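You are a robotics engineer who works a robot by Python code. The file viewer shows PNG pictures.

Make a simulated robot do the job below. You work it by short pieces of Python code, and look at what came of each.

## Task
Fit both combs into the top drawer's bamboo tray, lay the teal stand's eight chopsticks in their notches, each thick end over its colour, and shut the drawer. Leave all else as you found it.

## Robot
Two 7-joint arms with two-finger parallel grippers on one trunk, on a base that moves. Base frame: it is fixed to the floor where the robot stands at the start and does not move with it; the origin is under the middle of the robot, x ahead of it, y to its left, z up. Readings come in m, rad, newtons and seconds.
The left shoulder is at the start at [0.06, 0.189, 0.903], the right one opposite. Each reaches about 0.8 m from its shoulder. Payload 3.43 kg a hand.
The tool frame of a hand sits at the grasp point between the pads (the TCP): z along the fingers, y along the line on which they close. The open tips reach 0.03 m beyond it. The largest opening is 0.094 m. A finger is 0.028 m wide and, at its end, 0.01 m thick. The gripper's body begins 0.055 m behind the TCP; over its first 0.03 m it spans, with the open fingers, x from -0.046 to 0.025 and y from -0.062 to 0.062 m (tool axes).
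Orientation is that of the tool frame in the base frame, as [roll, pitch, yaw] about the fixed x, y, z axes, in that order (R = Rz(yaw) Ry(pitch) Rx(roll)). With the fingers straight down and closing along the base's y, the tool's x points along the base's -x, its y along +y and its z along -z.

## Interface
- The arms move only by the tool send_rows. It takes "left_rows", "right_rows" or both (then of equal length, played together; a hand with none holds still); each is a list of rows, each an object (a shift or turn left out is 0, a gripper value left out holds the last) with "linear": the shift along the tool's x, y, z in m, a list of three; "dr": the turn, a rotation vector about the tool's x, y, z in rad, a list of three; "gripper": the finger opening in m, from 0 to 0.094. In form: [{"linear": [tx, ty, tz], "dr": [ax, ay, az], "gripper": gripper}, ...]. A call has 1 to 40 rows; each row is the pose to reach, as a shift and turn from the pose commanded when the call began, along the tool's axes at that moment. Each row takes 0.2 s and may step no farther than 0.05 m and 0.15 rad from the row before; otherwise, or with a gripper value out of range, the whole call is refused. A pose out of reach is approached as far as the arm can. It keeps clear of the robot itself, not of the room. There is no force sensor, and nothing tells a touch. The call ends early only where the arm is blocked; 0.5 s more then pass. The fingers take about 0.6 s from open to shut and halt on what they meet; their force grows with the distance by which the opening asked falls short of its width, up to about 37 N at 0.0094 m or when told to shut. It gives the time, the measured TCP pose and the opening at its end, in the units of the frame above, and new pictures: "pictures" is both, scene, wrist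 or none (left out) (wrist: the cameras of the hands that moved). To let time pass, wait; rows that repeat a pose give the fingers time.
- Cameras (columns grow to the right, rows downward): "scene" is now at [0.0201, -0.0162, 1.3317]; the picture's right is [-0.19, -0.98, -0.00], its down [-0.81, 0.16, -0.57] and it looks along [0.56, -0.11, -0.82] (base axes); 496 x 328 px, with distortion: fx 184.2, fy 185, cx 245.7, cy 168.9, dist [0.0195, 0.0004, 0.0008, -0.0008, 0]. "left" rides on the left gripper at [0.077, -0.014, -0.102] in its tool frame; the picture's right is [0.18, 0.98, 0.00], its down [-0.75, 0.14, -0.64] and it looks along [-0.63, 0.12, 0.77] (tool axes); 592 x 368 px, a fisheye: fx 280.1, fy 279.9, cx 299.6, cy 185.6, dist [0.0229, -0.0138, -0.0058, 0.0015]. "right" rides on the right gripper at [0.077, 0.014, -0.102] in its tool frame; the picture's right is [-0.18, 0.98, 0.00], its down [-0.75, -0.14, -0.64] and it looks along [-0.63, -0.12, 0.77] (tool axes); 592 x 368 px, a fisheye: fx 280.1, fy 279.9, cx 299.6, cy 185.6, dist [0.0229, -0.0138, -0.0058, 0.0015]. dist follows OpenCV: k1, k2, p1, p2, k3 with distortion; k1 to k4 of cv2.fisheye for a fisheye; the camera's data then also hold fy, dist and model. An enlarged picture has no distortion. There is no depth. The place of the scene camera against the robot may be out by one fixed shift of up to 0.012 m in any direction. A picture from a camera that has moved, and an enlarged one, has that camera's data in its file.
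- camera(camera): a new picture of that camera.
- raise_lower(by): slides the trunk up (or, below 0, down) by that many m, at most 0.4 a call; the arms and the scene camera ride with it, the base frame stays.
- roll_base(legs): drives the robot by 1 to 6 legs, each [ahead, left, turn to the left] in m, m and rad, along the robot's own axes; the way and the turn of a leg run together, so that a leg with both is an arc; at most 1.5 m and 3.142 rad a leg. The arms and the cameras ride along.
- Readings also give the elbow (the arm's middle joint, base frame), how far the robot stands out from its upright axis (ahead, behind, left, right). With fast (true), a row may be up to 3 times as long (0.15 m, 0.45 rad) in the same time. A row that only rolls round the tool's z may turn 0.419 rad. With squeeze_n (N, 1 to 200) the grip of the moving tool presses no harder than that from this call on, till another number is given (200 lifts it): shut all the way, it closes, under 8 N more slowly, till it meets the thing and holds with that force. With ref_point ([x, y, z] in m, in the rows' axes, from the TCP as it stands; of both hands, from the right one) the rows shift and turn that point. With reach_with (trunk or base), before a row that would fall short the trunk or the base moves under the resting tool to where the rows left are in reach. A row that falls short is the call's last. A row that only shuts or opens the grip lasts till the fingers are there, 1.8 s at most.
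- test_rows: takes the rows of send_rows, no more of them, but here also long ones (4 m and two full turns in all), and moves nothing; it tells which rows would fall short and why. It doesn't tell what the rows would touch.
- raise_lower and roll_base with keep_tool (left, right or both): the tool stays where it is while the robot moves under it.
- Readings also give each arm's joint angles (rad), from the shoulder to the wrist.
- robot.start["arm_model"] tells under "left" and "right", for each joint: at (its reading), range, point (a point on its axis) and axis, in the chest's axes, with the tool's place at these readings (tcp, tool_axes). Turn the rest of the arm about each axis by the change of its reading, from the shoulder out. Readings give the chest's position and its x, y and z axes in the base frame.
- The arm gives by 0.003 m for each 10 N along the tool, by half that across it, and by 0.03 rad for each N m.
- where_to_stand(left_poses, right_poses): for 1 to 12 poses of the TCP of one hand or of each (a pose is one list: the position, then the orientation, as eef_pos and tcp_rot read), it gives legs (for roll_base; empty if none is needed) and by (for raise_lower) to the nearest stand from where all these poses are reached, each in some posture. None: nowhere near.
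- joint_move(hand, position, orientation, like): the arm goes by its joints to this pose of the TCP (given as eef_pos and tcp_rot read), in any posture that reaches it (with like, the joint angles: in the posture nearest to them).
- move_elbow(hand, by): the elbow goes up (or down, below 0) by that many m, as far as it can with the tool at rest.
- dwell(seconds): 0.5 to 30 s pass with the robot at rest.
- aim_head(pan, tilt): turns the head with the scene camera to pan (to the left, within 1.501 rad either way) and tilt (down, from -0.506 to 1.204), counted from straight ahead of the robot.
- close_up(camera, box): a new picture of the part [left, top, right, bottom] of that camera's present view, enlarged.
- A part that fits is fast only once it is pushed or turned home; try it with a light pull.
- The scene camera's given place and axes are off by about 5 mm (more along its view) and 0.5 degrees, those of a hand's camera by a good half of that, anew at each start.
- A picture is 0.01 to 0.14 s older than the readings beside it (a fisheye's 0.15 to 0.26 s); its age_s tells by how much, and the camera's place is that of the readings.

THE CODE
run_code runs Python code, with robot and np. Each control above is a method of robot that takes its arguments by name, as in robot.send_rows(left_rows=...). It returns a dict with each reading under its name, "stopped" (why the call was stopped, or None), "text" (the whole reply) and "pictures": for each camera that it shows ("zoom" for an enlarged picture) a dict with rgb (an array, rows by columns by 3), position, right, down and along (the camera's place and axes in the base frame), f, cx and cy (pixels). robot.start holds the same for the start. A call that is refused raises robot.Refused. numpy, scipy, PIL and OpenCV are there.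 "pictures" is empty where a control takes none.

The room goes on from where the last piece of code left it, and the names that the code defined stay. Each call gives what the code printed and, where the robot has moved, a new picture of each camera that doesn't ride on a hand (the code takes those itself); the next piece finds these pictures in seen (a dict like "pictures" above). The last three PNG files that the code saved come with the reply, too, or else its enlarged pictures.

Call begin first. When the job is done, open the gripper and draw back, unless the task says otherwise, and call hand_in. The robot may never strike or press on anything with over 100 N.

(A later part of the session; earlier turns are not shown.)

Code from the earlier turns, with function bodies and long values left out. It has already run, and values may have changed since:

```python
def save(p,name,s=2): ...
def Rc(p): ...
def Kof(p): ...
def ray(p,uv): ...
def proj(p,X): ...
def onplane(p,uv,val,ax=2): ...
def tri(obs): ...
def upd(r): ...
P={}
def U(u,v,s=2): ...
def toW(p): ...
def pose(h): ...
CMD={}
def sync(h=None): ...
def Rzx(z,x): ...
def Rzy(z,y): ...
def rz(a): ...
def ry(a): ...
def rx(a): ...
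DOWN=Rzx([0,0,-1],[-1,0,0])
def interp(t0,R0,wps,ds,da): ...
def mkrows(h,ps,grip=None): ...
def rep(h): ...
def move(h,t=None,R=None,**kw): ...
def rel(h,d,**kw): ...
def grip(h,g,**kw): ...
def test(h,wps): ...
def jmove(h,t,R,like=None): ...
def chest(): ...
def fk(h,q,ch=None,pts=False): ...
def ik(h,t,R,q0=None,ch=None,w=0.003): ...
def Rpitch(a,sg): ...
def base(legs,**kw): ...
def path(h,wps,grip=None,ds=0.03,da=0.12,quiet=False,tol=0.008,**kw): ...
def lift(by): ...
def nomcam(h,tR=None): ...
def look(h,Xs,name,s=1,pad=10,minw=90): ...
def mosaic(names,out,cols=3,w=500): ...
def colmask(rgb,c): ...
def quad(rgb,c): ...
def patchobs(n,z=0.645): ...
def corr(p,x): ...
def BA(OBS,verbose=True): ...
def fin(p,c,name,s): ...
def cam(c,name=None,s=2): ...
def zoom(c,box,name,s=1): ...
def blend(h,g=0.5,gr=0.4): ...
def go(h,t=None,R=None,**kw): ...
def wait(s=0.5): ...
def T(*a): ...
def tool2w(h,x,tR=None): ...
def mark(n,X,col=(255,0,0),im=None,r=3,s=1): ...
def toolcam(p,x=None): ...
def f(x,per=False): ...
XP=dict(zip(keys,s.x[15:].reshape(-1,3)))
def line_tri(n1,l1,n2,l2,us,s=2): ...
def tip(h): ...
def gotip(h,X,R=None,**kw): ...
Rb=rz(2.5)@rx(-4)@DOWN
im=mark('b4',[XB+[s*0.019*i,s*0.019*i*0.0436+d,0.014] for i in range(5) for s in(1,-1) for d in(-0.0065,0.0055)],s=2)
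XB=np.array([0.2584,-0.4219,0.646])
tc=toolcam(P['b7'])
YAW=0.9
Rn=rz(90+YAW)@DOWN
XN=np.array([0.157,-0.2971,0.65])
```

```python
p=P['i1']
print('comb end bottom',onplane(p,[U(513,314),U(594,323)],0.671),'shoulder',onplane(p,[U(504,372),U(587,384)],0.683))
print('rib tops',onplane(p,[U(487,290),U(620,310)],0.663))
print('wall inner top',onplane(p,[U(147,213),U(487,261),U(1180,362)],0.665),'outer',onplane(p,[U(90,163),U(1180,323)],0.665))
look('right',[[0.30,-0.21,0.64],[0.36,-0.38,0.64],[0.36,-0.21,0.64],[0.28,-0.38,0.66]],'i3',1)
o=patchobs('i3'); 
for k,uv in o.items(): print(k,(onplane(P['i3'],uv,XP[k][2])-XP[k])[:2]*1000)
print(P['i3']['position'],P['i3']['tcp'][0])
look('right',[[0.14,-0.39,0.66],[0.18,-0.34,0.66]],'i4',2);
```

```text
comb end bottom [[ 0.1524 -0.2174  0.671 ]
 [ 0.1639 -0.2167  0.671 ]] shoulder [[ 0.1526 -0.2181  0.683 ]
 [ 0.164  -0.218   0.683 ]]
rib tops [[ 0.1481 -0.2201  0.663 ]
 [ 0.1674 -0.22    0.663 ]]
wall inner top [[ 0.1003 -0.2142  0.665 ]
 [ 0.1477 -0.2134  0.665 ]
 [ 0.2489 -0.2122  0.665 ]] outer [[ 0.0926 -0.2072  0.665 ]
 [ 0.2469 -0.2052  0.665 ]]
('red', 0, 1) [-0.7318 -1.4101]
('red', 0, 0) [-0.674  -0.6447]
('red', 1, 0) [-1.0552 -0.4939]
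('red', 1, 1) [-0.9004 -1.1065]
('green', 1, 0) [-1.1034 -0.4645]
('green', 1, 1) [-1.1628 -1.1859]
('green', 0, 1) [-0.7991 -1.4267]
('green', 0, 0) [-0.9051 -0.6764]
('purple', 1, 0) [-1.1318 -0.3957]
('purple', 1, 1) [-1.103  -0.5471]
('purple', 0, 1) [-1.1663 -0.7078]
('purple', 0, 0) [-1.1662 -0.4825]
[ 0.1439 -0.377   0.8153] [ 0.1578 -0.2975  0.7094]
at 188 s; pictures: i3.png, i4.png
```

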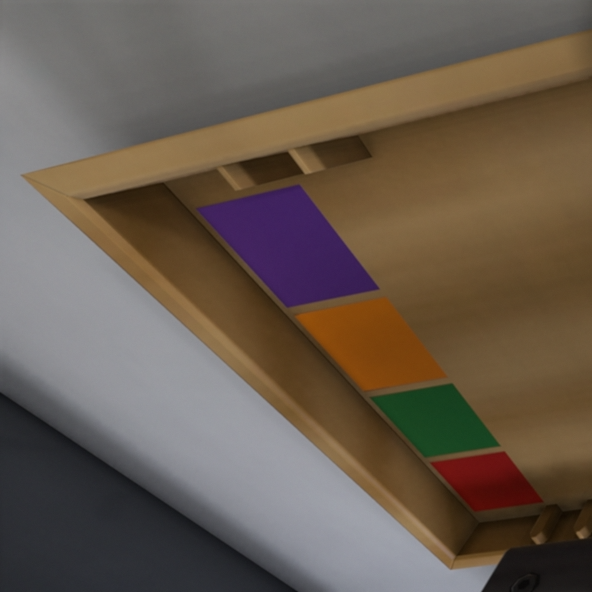

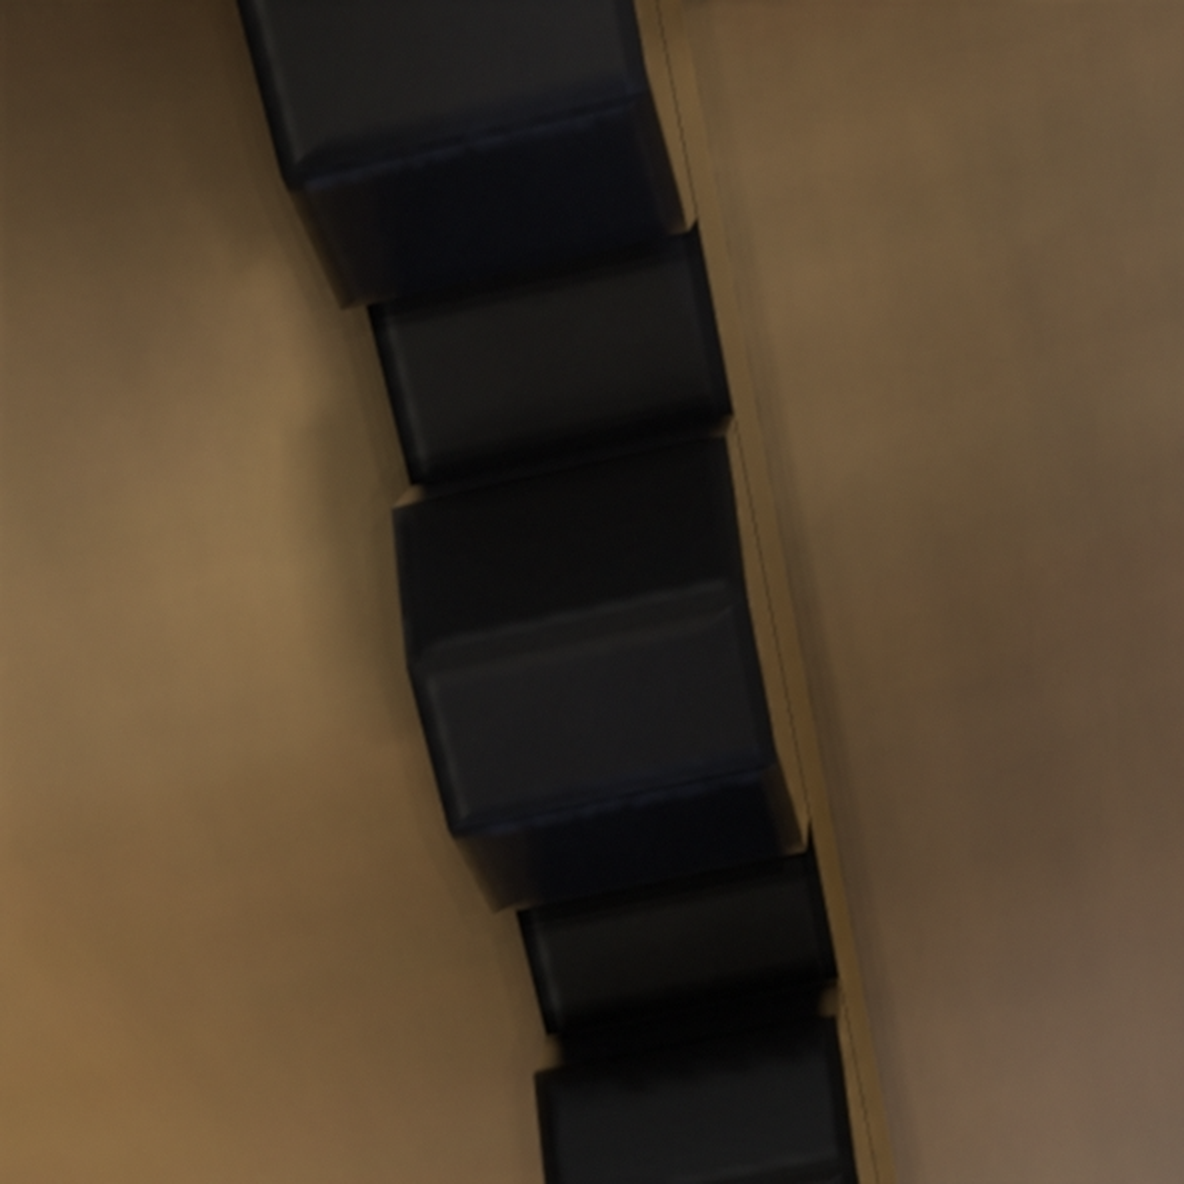

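```python
rel('right',[-0.0005,0.0018,0]); rel('right',[0,0,-0.006],ds=0.003); wait()
look('left',[[0.14,-0.205,0.66],[0.175,-0.25,0.67]],'i5',2)
rel('right',[0,0,-0.006],ds=0.002); wait()
look('left',[[0.14,-0.205,0.66],[0.175,-0.25,0.67]],'i6',2)
look('scene',[[0.12,-0.2,0.66],[0.25,-0.4,0.67]],'i7',2);
```

```text
right t=[ 0.1575 -0.2955  0.7088] err=[ 0.7 -0.1 -0.6]mm rot=[ 0.1 -0.   0. ] g=0.0118 q=[-0.215, 0.812, 0.548, 1.857, -0.044, -0.077, -1.326] chest=[-0.1878 -0.169   1.0779]
right t=[ 0.1585 -0.2949  0.7045] err=[1.8 0.6 1.1]mm rot=[ 0.2 -0.   0. ] g=0.0118 q=[-0.215, 0.826, 0.552, 1.847, -0.045, -0.086, -1.325] chest=[-0.1877 -0.1691  1.0779]
right t=[ 0.1566 -0.2955  0.6984] err=[-0.2 -0.   1. ]mm rot=[ 0.1 -0.  -0.1] g=0.0118 q=[-0.213, 0.845, 0.553, 1.829, -0.042, -0.087, -1.326] chest=[-0.1879 -0.1691  1.0779]
at 192 s; pictures: scene, i5.png, i6.png, i7.png
```

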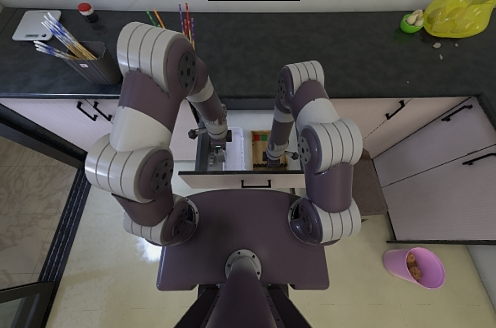

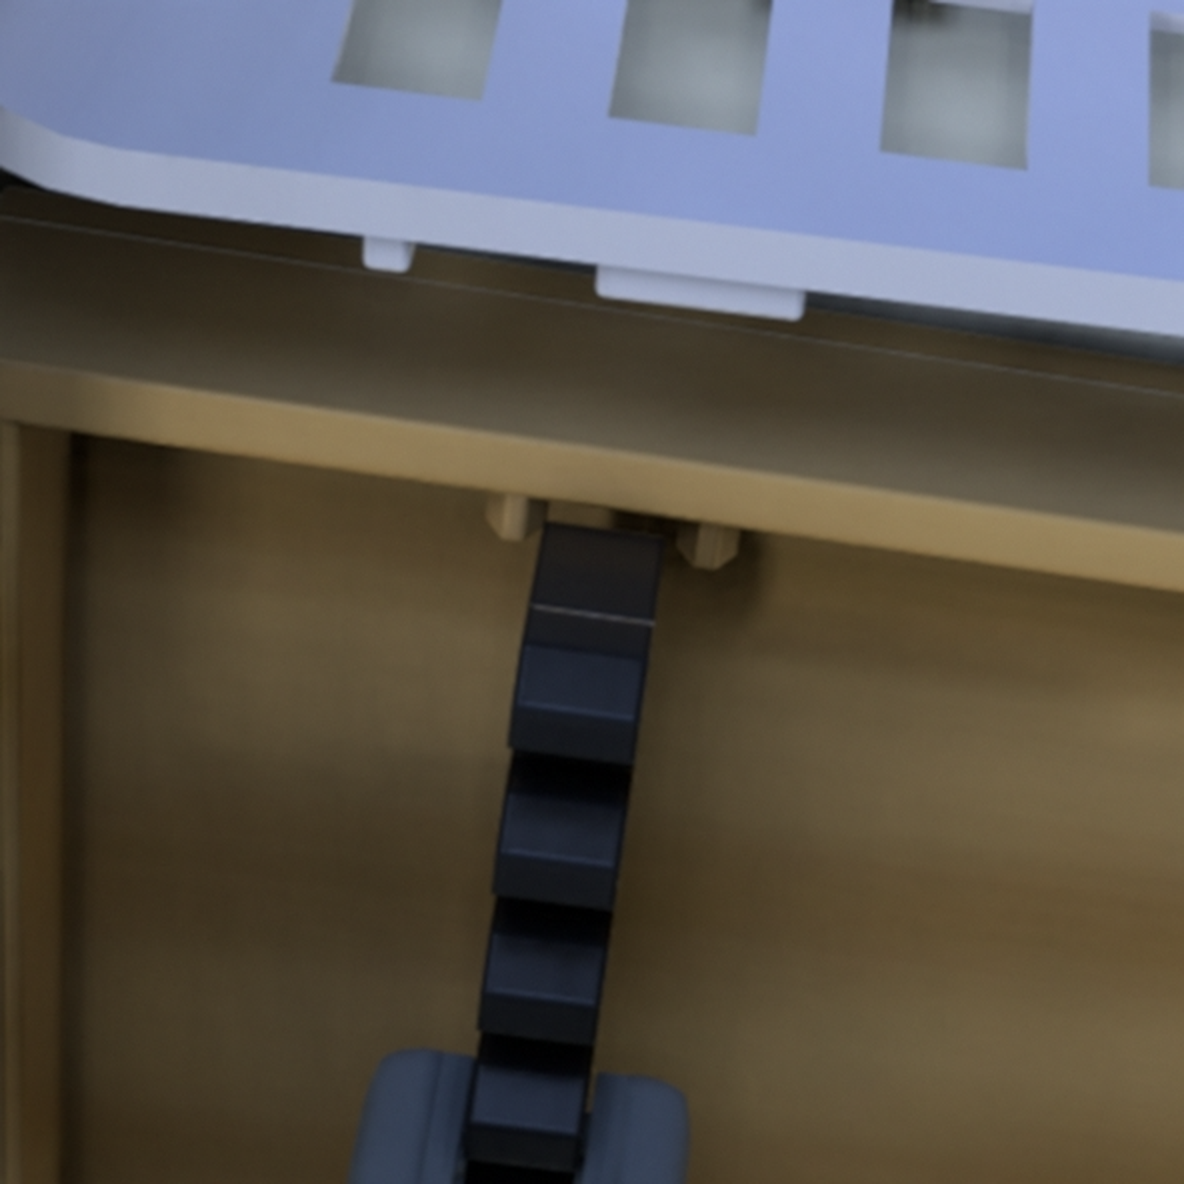

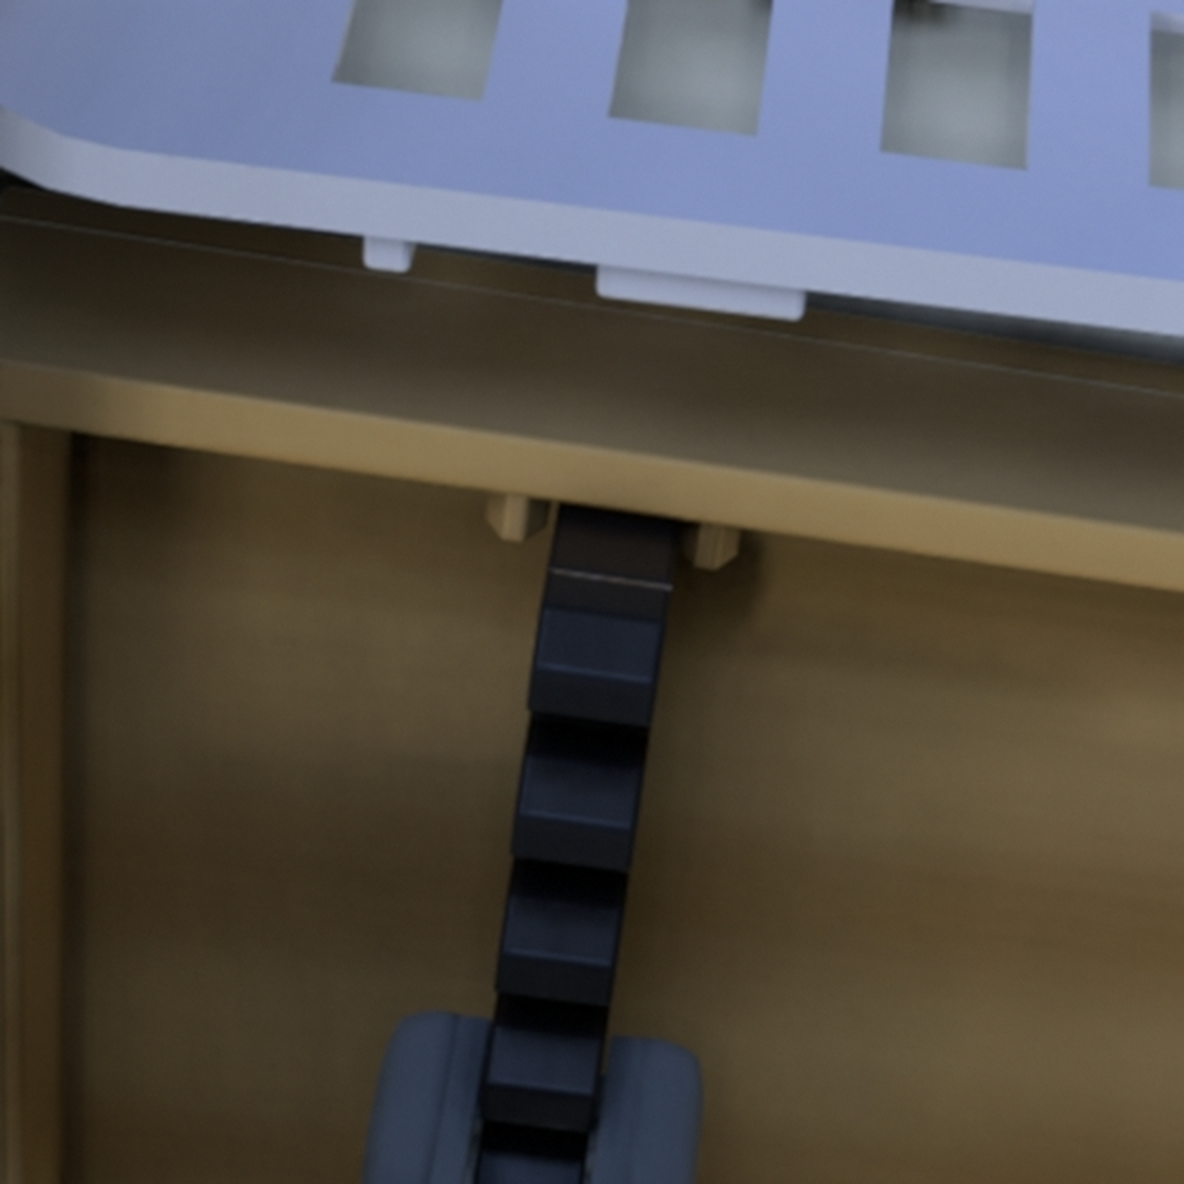

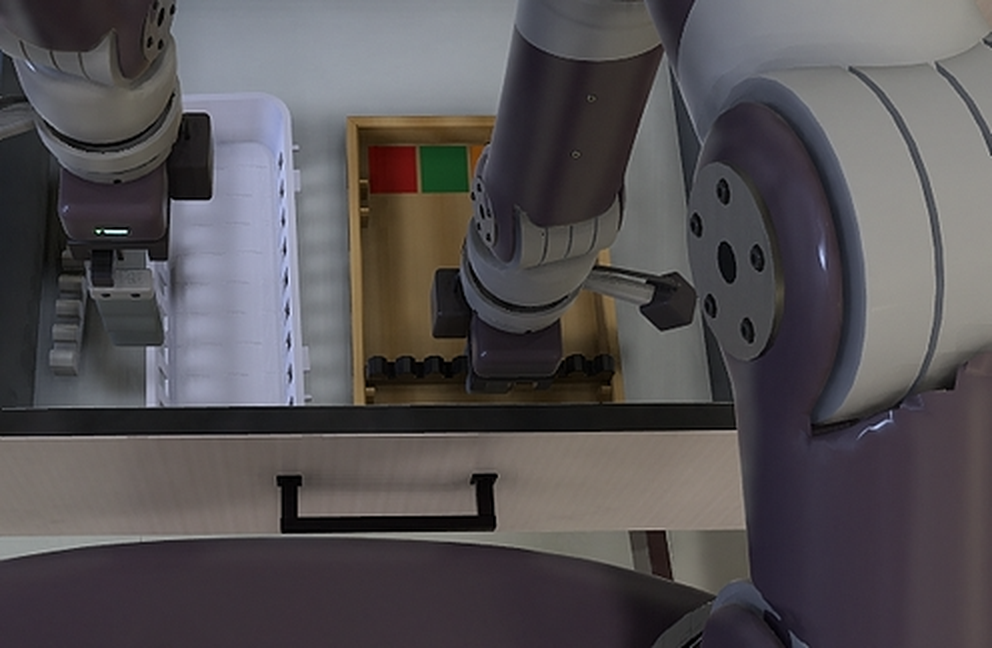

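```python
ns=[]
for i,dz in enumerate([0.006,0.006,0.004,0.003]):
    rel('right',[0,0,-dz],ds=0.002); wait()
    look('left',[[0.14,-0.205,0.66],[0.175,-0.25,0.67]],f'j{i}',0); zoom('right',[230,0,360,130],f'k{i}',0)
mosaic([f'j{i}' for i in range(4)]+[f'k{i}' for i in range(4)],'m.png',4,400)
```

```text
right t=[ 0.1577 -0.2943  0.6924] err=[1.  1.2 1. ]mm rot=[ 0.2 -0.   0. ] g=0.0118 q=[-0.215, 0.864, 0.559, 1.815, -0.04, -0.098, -1.33] chest=[-0.1878 -0.169   1.0779]
right t=[ 0.1569 -0.2963  0.6859] err=[ 0.2 -0.8  0.5]mm rot=[ 0.1 -0.  -0.1] g=0.0118 q=[-0.215, 0.885, 0.56, 1.796, -0.035, -0.099, -1.333] chest=[-0.1878 -0.1691  1.0779]
right t=[ 0.1571 -0.2952  0.6814] err=[0.4 0.3 0. ]mm rot=[ 0.2 -0.  -0.1] g=0.0118 q=[-0.215, 0.899, 0.564, 1.785, -0.038, -0.11, -1.33] chest=[-0.1877 -0.169   1.0779]
right t=[ 0.1573 -0.2952  0.6813] err=[0.6 0.3 3. ]mm rot=[ 0.2 -0.1  0. ] g=0.0118 q=[-0.213, 0.901, 0.564, 1.784, -0.044, -0.11, -1.328] chest=[-0.1882 -0.1689  1.0781]
at 197 s; pictures: scene, m.png
```

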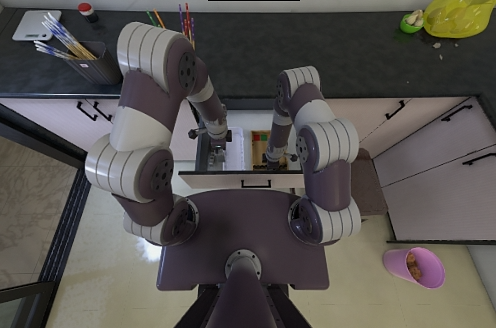

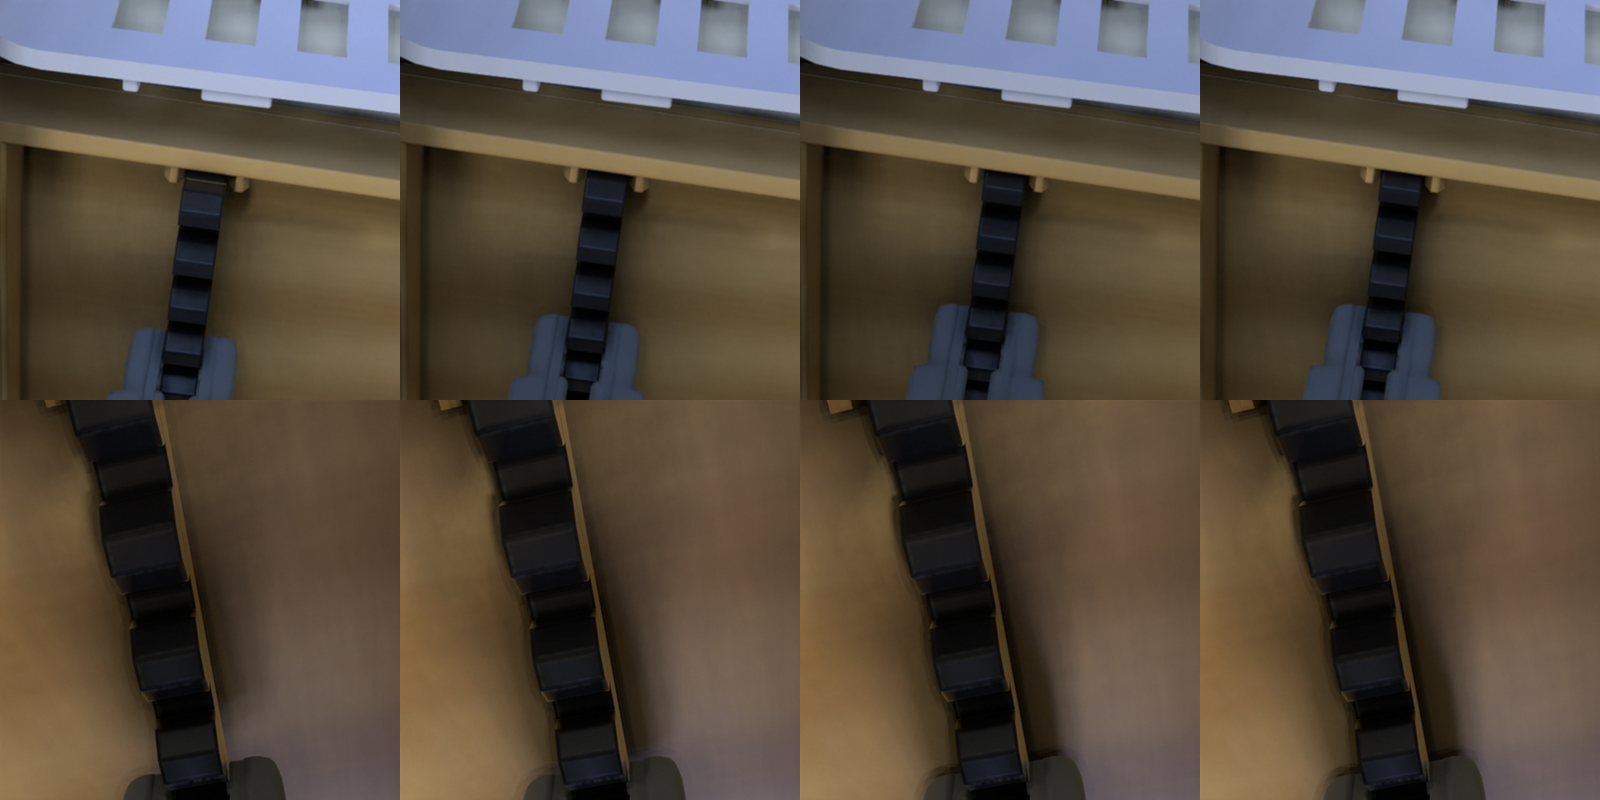

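```python
rel('right',[0,0,-0.003],ds=0.002); wait(); look('left',[[0.14,-0.205,0.66],[0.175,-0.25,0.67]],'j4',0)
rel('right',[0,0,0.0055],ds=0.003)
grip('right',0.026)
rel('right',[0,0,0.09],ds=0.015); blend('right')
go('left',[0.17,0.05,0.92],DOWN); go('left',[0.12,0.25,1.0],DOWN)
go('right',[0.17,-0.297,0.80],rz(179)@DOWN,grip=0.094); wait()
look('right',[[0.14,-0.2,0.64],[0.14,-0.39,0.64],[0.18,-0.2,0.66],[0.18,-0.39,0.66]],'c1',2)
mosaic(['j3','j4'],'m.png',2,500)
```

```text
right t=[ 0.1573 -0.2952  0.6812] err=[0.6 0.3 5.9]mm rot=[ 0.2 -0.1  0. ] g=0.0118 q=[-0.213, 0.902, 0.564, 1.782, -0.045, -0.108, -1.326] chest=[-0.1898 -0.1695  1.0781]
right t=[ 0.1574 -0.2951  0.6814] err=[0.7 0.3 0.6]mm rot=[ 0.2 -0.   0. ] g=0.0118 q=[-0.213, 0.897, 0.564, 1.785, -0.042, -0.108, -1.328] chest=[-0.1892 -0.1698  1.0782]
right grip 0.0257 None
right t=[ 0.1576 -0.2942  0.7721] err=[0.9 1.3 1.3]mm rot=[-0.1  0.1 -0.1] g=0.0257 q=[-0.218, 0.595, 0.541, 1.965, -0.005, 0.04, -1.361] chest=[-0.1893 -0.1705  1.0785]
left t=[0.1681 0.0507 0.9197] err=[-1.9  0.7 -0.3]mm rot=[ 0.  -0.3  0.3] g=0.0941 q=[0.101, 0.134, 0.468, 2.046, 0.0, 0.489, -0.099] chest=[-0.1895 -0.17    1.0784]
left t=[0.1198 0.2493 0.9987] err=[-0.2 -0.7 -1.3]mm rot=[ 0.1 -0.3  0.1] g=0.0941 q=[0.744, 0.122, 0.314, 1.895, 0.003, 0.805, -0.747] chest=[-0.1889 -0.1685  1.0785]
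right t=[ 0.1699 -0.2967  0.7994] err=[-0.1  0.3 -0.6]mm rot=[0.1 0.3 0.1] g=0.0939 q=[-0.195, 0.527, 0.476, 1.995, 0.026, 0.143, -2.953] chest=[-0.1875 -0.1689  1.0743]
at 211 s; pictures: scene, c1.png, m.png
```

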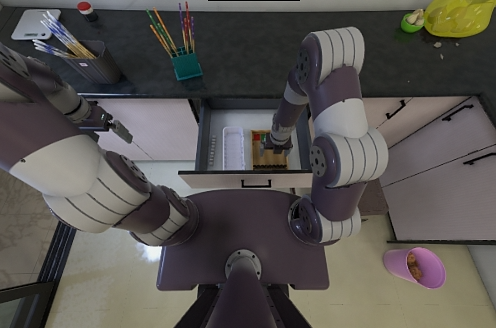

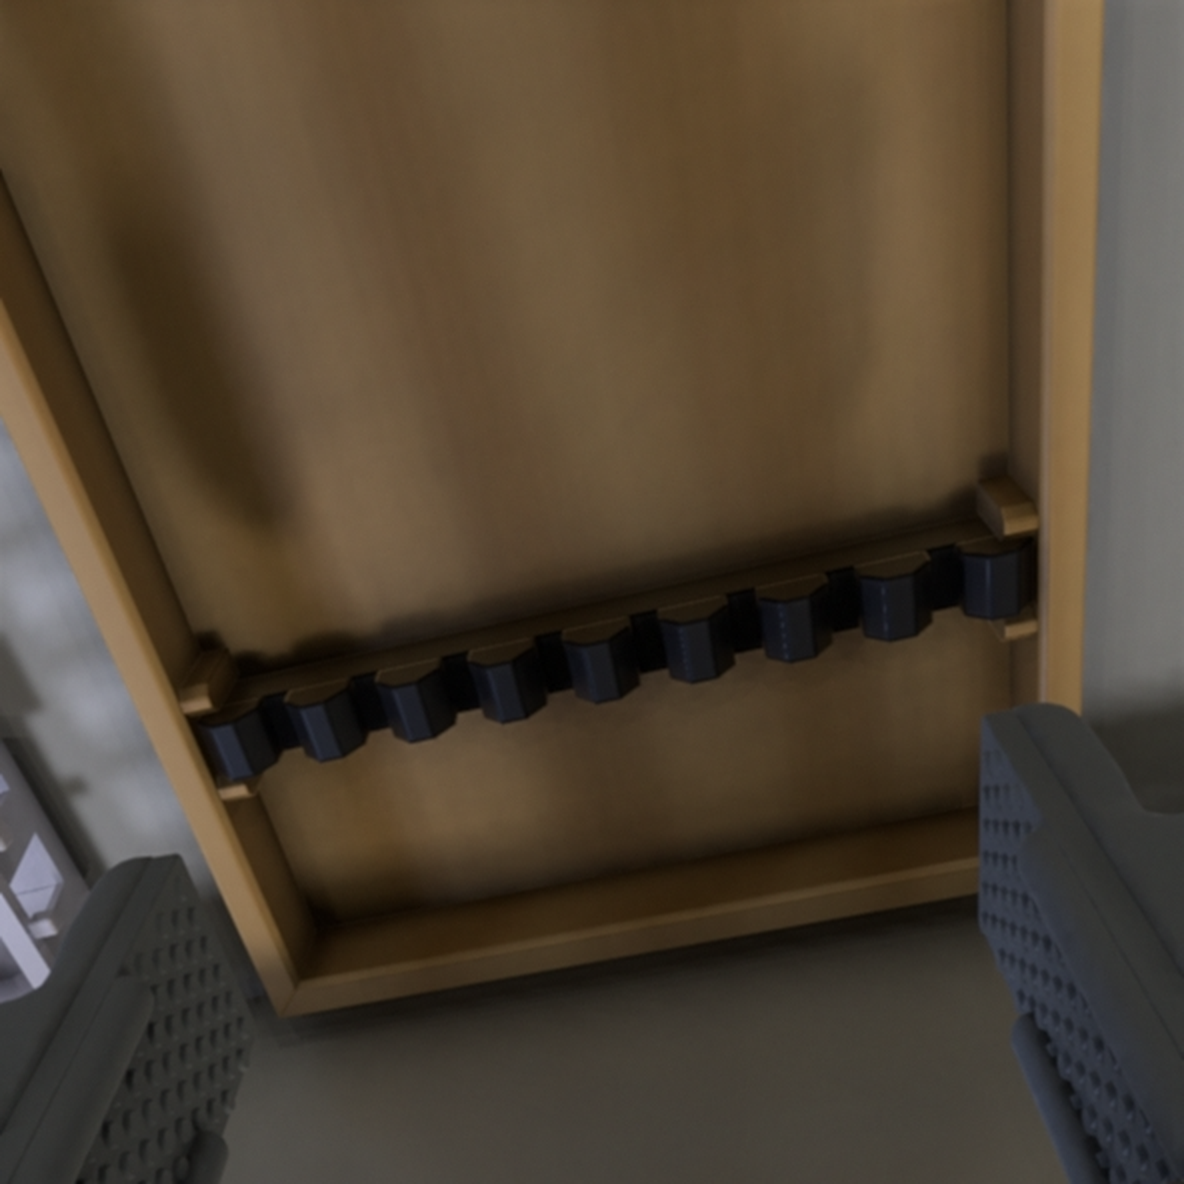

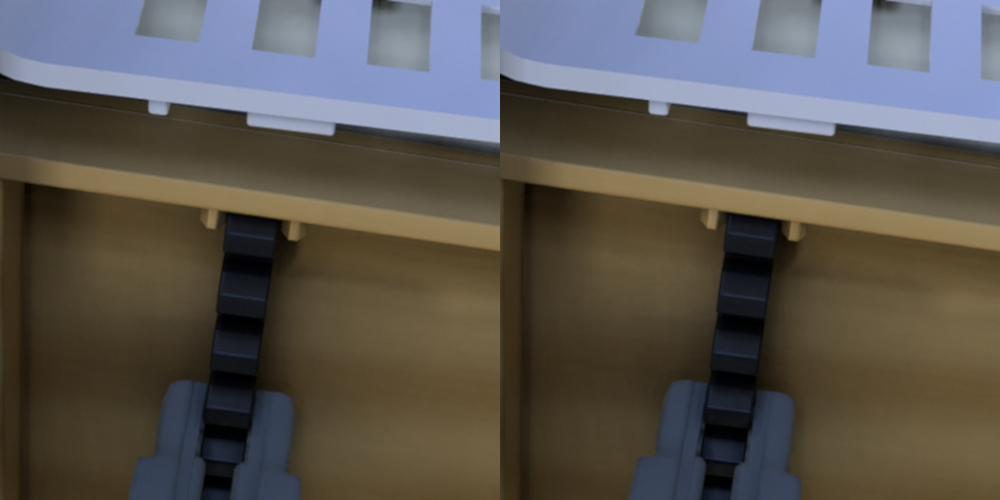

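```python
go('right',[0.2,-0.42,0.93],rz(90)@DOWN); go('right',[0.2,-0.55,0.95],rz(90)@DOWN)
Rg=rz(-2.15)@rx(6)@DOWN
XG=np.array([0.2497,-0.0118,0.647])
go('left',[0.22,-0.02,0.93],DOWN,grip=0.026)
gotip('left',XG-0.12*Rg[:,2],Rg)
gotip('left',XG-0.035*Rg[:,2],Rg,ds=0.02)
gotip('left',XG-0.03*Rg[:,2],Rg,ds=0.02); wait()
look('left',[[0.17,0.02,0.65],[0.34,-0.04,0.65]],'g4',0)
im=mark('g4',[np.array([0.2497,-0.0113,0.663])+[s*0.019*i,-s*0.019*i*0.0375+d,0] for i in range(5) for s in(1,-1) for d in(-0.008,0.008)],s=2); im.save('m.png')
cam('left','g5');
```

```text
right t=[ 0.1981 -0.4212  0.9309] err=[-1.9 -1.2  0.9]mm rot=[-0.  -0.2 -0.4] g=0.0939 q=[0.19, 0.276, 0.281, 2.005, 0.002, 0.574, -1.756] chest=[-0.1877 -0.1694  1.0743]
right t=[ 0.2008 -0.5485  0.9505] err=[0.8 1.5 0.5]mm rot=[-0.1 -0.3 -0.1] g=0.0939 q=[0.527, 0.368, 0.218, 1.826, 0.002, 0.724, -2.096] chest=[-0.1891 -0.1695  1.0743]
left t=[ 0.2173 -0.0239  0.9313] err=[-2.7 -3.9  1.3]mm rot=[-0.2 -0.   0. ] g=0.0259 q=[-0.12, 0.255, 0.403, 1.866, 0.007, 0.616, 0.115] chest=[-0.1887 -0.1707  1.0795]
left t=[ 0.2495 -0.0289  0.7965] err=[ 0.4 -1.5  0.3]mm rot=[-0.1  0.1 -0.2] g=0.0259 q=[-0.178, 0.628, 0.522, 1.62, -0.262, 0.398, 0.379] chest=[-0.1883 -0.1711  1.0795]
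left t=[ 0.2494 -0.0182  0.7122] err=[-0.   0.3  0.6]mm rot=[-0.2  0.2 -0.3] g=0.0259 q=[-0.152, 0.852, 0.588, 1.449, -0.37, 0.281, 0.466] chest=[-0.1874 -0.171   1.079 ]
left t=[ 0.2496 -0.0175  0.7074] err=[0.1 0.6 0.7]mm rot=[-0.2  0.1 -0.2] g=0.0259 q=[-0.148, 0.867, 0.59, 1.436, -0.375, 0.278, 0.469] chest=[-0.1874 -0.171   1.0789]
at 223 s; pictures: scene, m.png, g5.png
```

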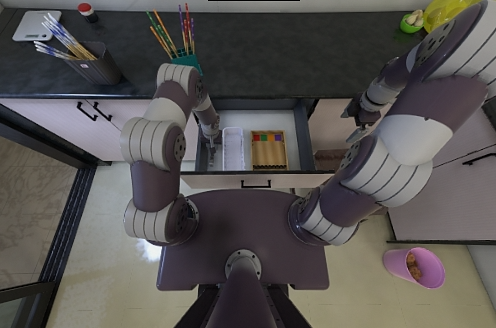

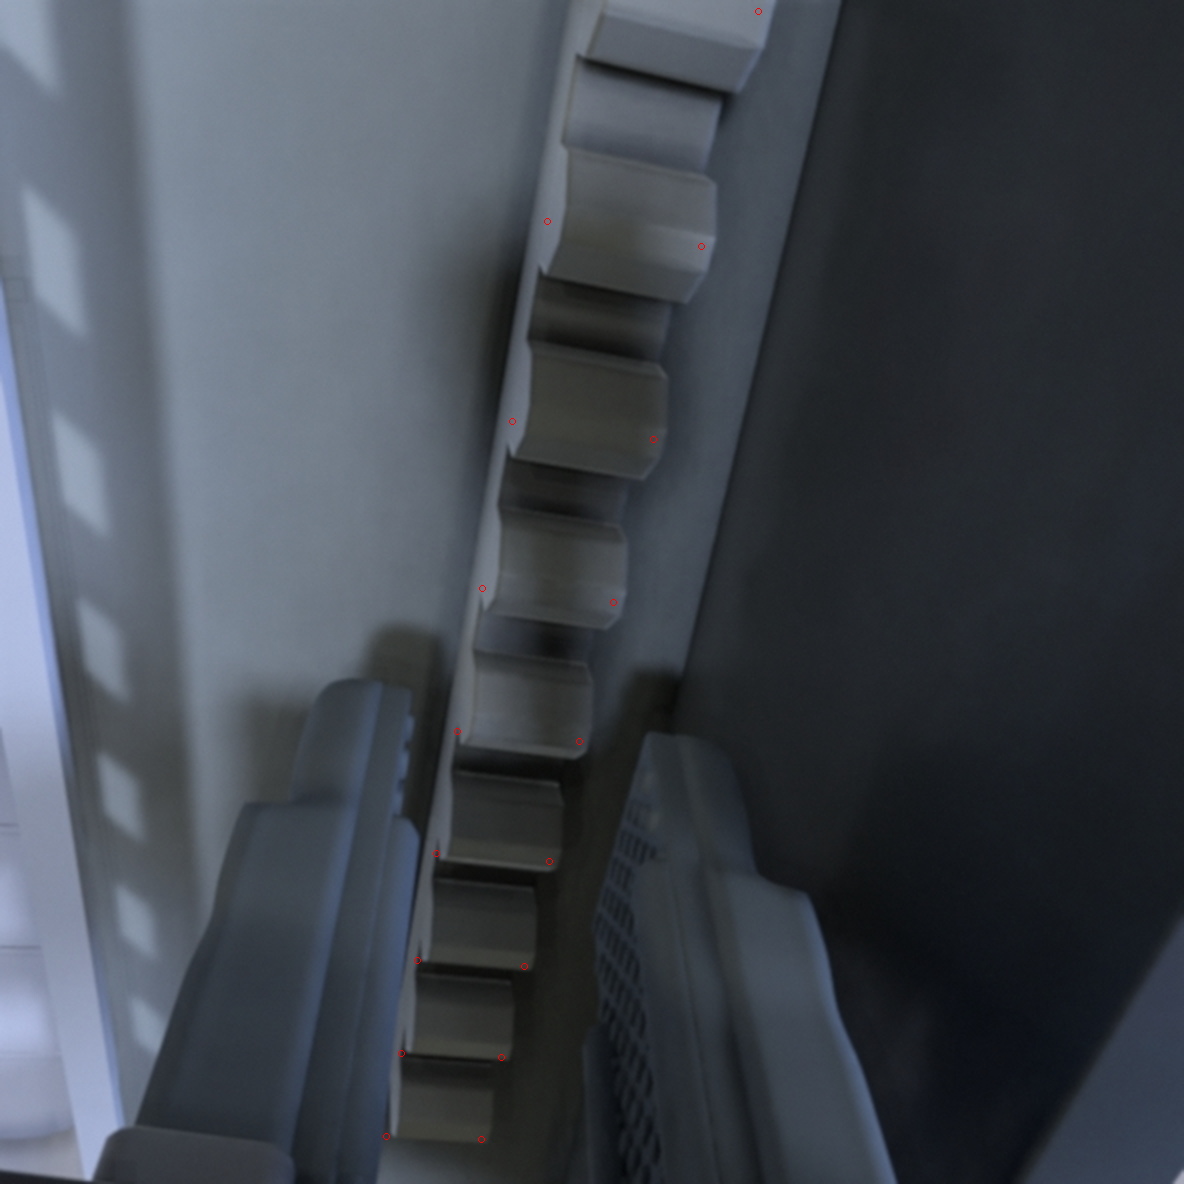

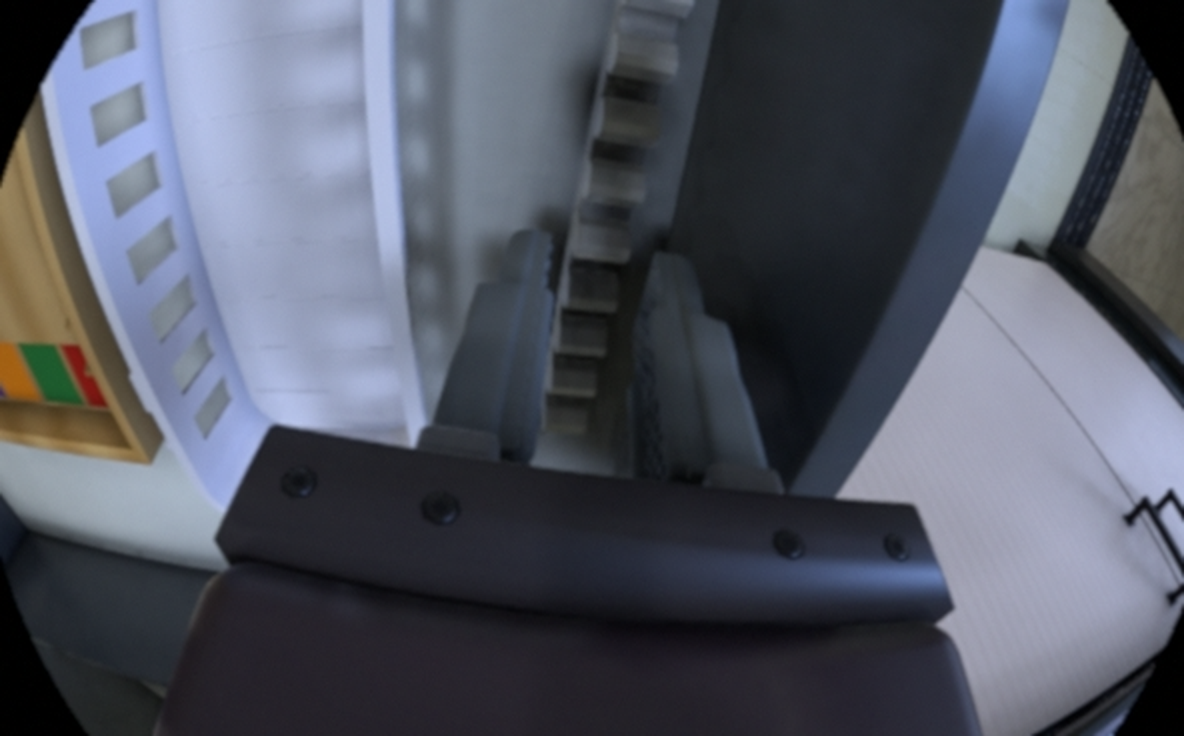

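```python
print(onplane(P['g4'],[U(842,5),U(685,660)],0.638), onplane(P['g5'],[U(1003,5),U(790,485)],0.733))
XG=np.array([0.2492,-0.0110,0.647])
gotip('left',XG,Rg,ds=0.008)
grip('left',0.0,squeeze_n=20); wait()
gotip('left',XG-0.07*Rg[:,2],Rg,ds=0.012)
gotip('left',[0.25,-0.05,0.77],DOWN); wait()
look('left',tool2w('left',[[0.085,0.01,0.035],[0.085,-0.01,0.035],[-0.02,0,0.03]]),'g7',2);
```

```text
[[0.172  0.0149 0.638 ]
 [0.2482 0.0159 0.638 ]] [[0.1577 0.0304 0.733 ]
 [0.2679 0.031  0.733 ]]
left t=[ 0.2505 -0.0124  0.6771] err=[1.4 1.7 0.3]mm rot=[-0.2  0.  -0.2] g=0.0259 q=[-0.138, 0.955, 0.606, 1.358, -0.415, 0.251, 0.499] chest=[-0.1875 -0.171   1.079 ]
left grip 0.0157 None
left t=[ 0.2479 -0.0196  0.7474] err=[-0.9  1.8  0.9]mm rot=[ 0.2 -0.1  0.2] g=0.0157 q=[-0.164, 0.744, 0.588, 1.52, -0.354, 0.319, 0.466] chest=[-0.1878 -0.1712  1.079 ]
left t=[ 0.2491 -0.0505  0.7979] err=[-0.9 -0.5 -2.1]mm rot=[-0.  -0.1 -0.1] g=0.0157 q=[-0.182, 0.628, 0.51, 1.627, 0.002, 0.374, 0.18] chest=[-0.1878 -0.1711  1.0789]
at 229 s; pictures: scene, g7.png
```

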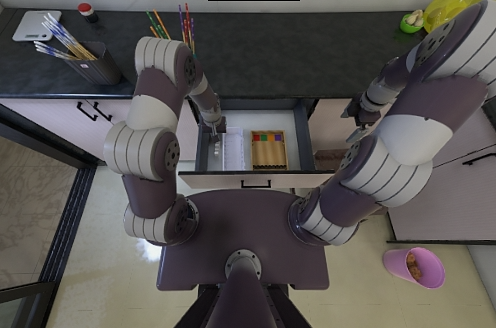

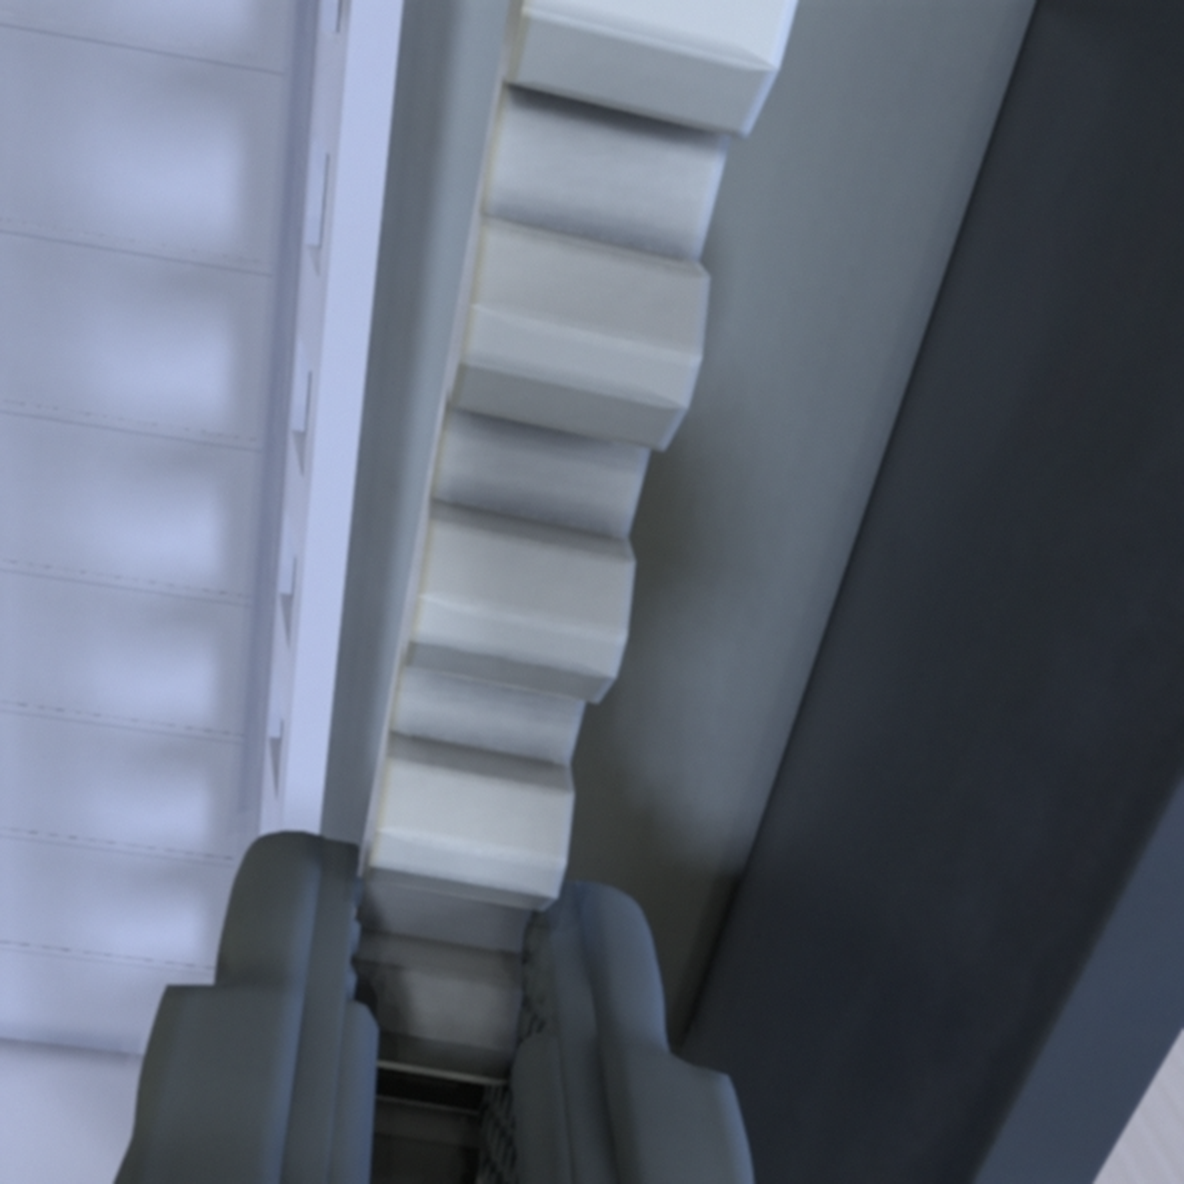

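```python
tc=toolcam(P['g7'])
for z in(0.013,0.015,0.017): print(z,onplane(tc,[U(472,305),U(702,357),U(460,362),U(690,410),U(420,595),U(628,635),U(410,640),U(617,677),U(378,828),U(568,860),U(371,866),U(559,897)],z)[:,:2].ravel()*1000)
Rf=rz(-90+YAW)@DOWN
XF=np.array([0.2977,-0.295,0.651])
gotip('left',[0.29,-0.2,0.79],rz(-60)@DOWN)
gotip('left',XF+[0,0,0.08],Rf)
gotip('left',XF+[0,0,0.034],Rf,ds=0.012)
gotip('left',XF+[0,0,0.03],Rf,ds=0.012)
go('right',[0.28,-0.47,0.85],rz(90)@DOWN); wait()
look('right',[[0.27,-0.39,0.65],[0.33,-0.39,0.65],[0.3,-0.31,0.68]],'i1',2)
look('left',[[0.30,-0.21,0.64],[0.36,-0.38,0.64],[0.36,-0.21,0.64],[0.28,-0.38,0.66]],'i3',2)
o=patchobs('i3'); 
for k,uv in o.items(): print(k,(onplane(P['i3'],uv,XP[k][2])-XP[k])[:2]*1000)
print(P['i3']['position'],P['i3']['tcp'][0])
```

```text
0.013 [60.8121 -8.1311 60.7581  7.2955 57.4663 -8.2425 57.5798  7.4439 42.3001 -8.1113 42.3837  7.3521 39.0021 -8.2468 39.2365  7.3749 23.9294 -8.1088 24.1018
  7.3999 20.56   -8.1203 20.7438  7.4785]
0.015 [60.5    -8.0349 60.445   7.6627 57.0954 -8.1482 57.2109  7.8138 41.6627 -8.0147 41.7477  7.7204 38.3068 -8.1527 38.5453  7.7436 22.9693 -8.0122 23.1447
  7.769  19.5407 -8.0239 19.7277  7.849 ]
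0.017 [60.1878 -7.9387 60.1319  8.03   56.7244 -8.0539 56.842   8.1836 41.0254 -7.9181 41.1118  8.0886 37.6115 -8.0585 37.8541  8.1123 22.0091 -7.9156 22.1875
  8.1381 18.5213 -7.9275 18.7116  8.2195]
left t=[ 0.2914 -0.201   0.8202] err=[ 1.4 -1.   0.2]mm rot=[ 0.2 -0.3  0.1] g=0.0157 q=[-0.483, 0.838, 0.333, 1.295, -0.009, 0.672, -0.557] chest=[-0.1876 -0.1715  1.079 ]
left t=[ 0.2981 -0.2947  0.7594] err=[ 0.4  0.3 -1.6]mm rot=[0.2 0.1 0.2] g=0.0157 q=[-0.635, 1.204, 0.202, 0.927, -0.003, 0.808, -0.916] chest=[-0.1888 -0.1717  1.0789]
left t=[ 0.2996 -0.2957  0.7155] err=[ 1.9 -0.7  0.5]mm rot=[-0.2  0.2 -0.2] g=0.0157 q=[-0.632, 1.335, 0.19, 0.836, 0.007, 0.78, -0.932] chest=[-0.1886 -0.1718  1.0789]
left t=[ 0.2972 -0.2945  0.7087] err=[-0.5  0.5 -2.3]mm rot=[-0.2  0.3 -0.2] g=0.0157 q=[-0.632, 1.349, 0.19, 0.827, 0.007, 0.777, -0.934] chest=[-0.1887 -0.1718  1.0789]
right t=[ 0.2783 -0.4694  0.8503] err=[-1.7  0.6  0.3]mm rot=[-0.1  0.2  0.4] g=0.0939 q=[0.262, 0.668, 0.283, 1.628, -0.005, 0.562, -1.834] chest=[-0.188  -0.171   1.0786]
[ 0.2843 -0.2144  0.8107] [ 0.2974 -0.2945  0.7087]
at 237 s; pictures: scene, i1.png, i3.png
```

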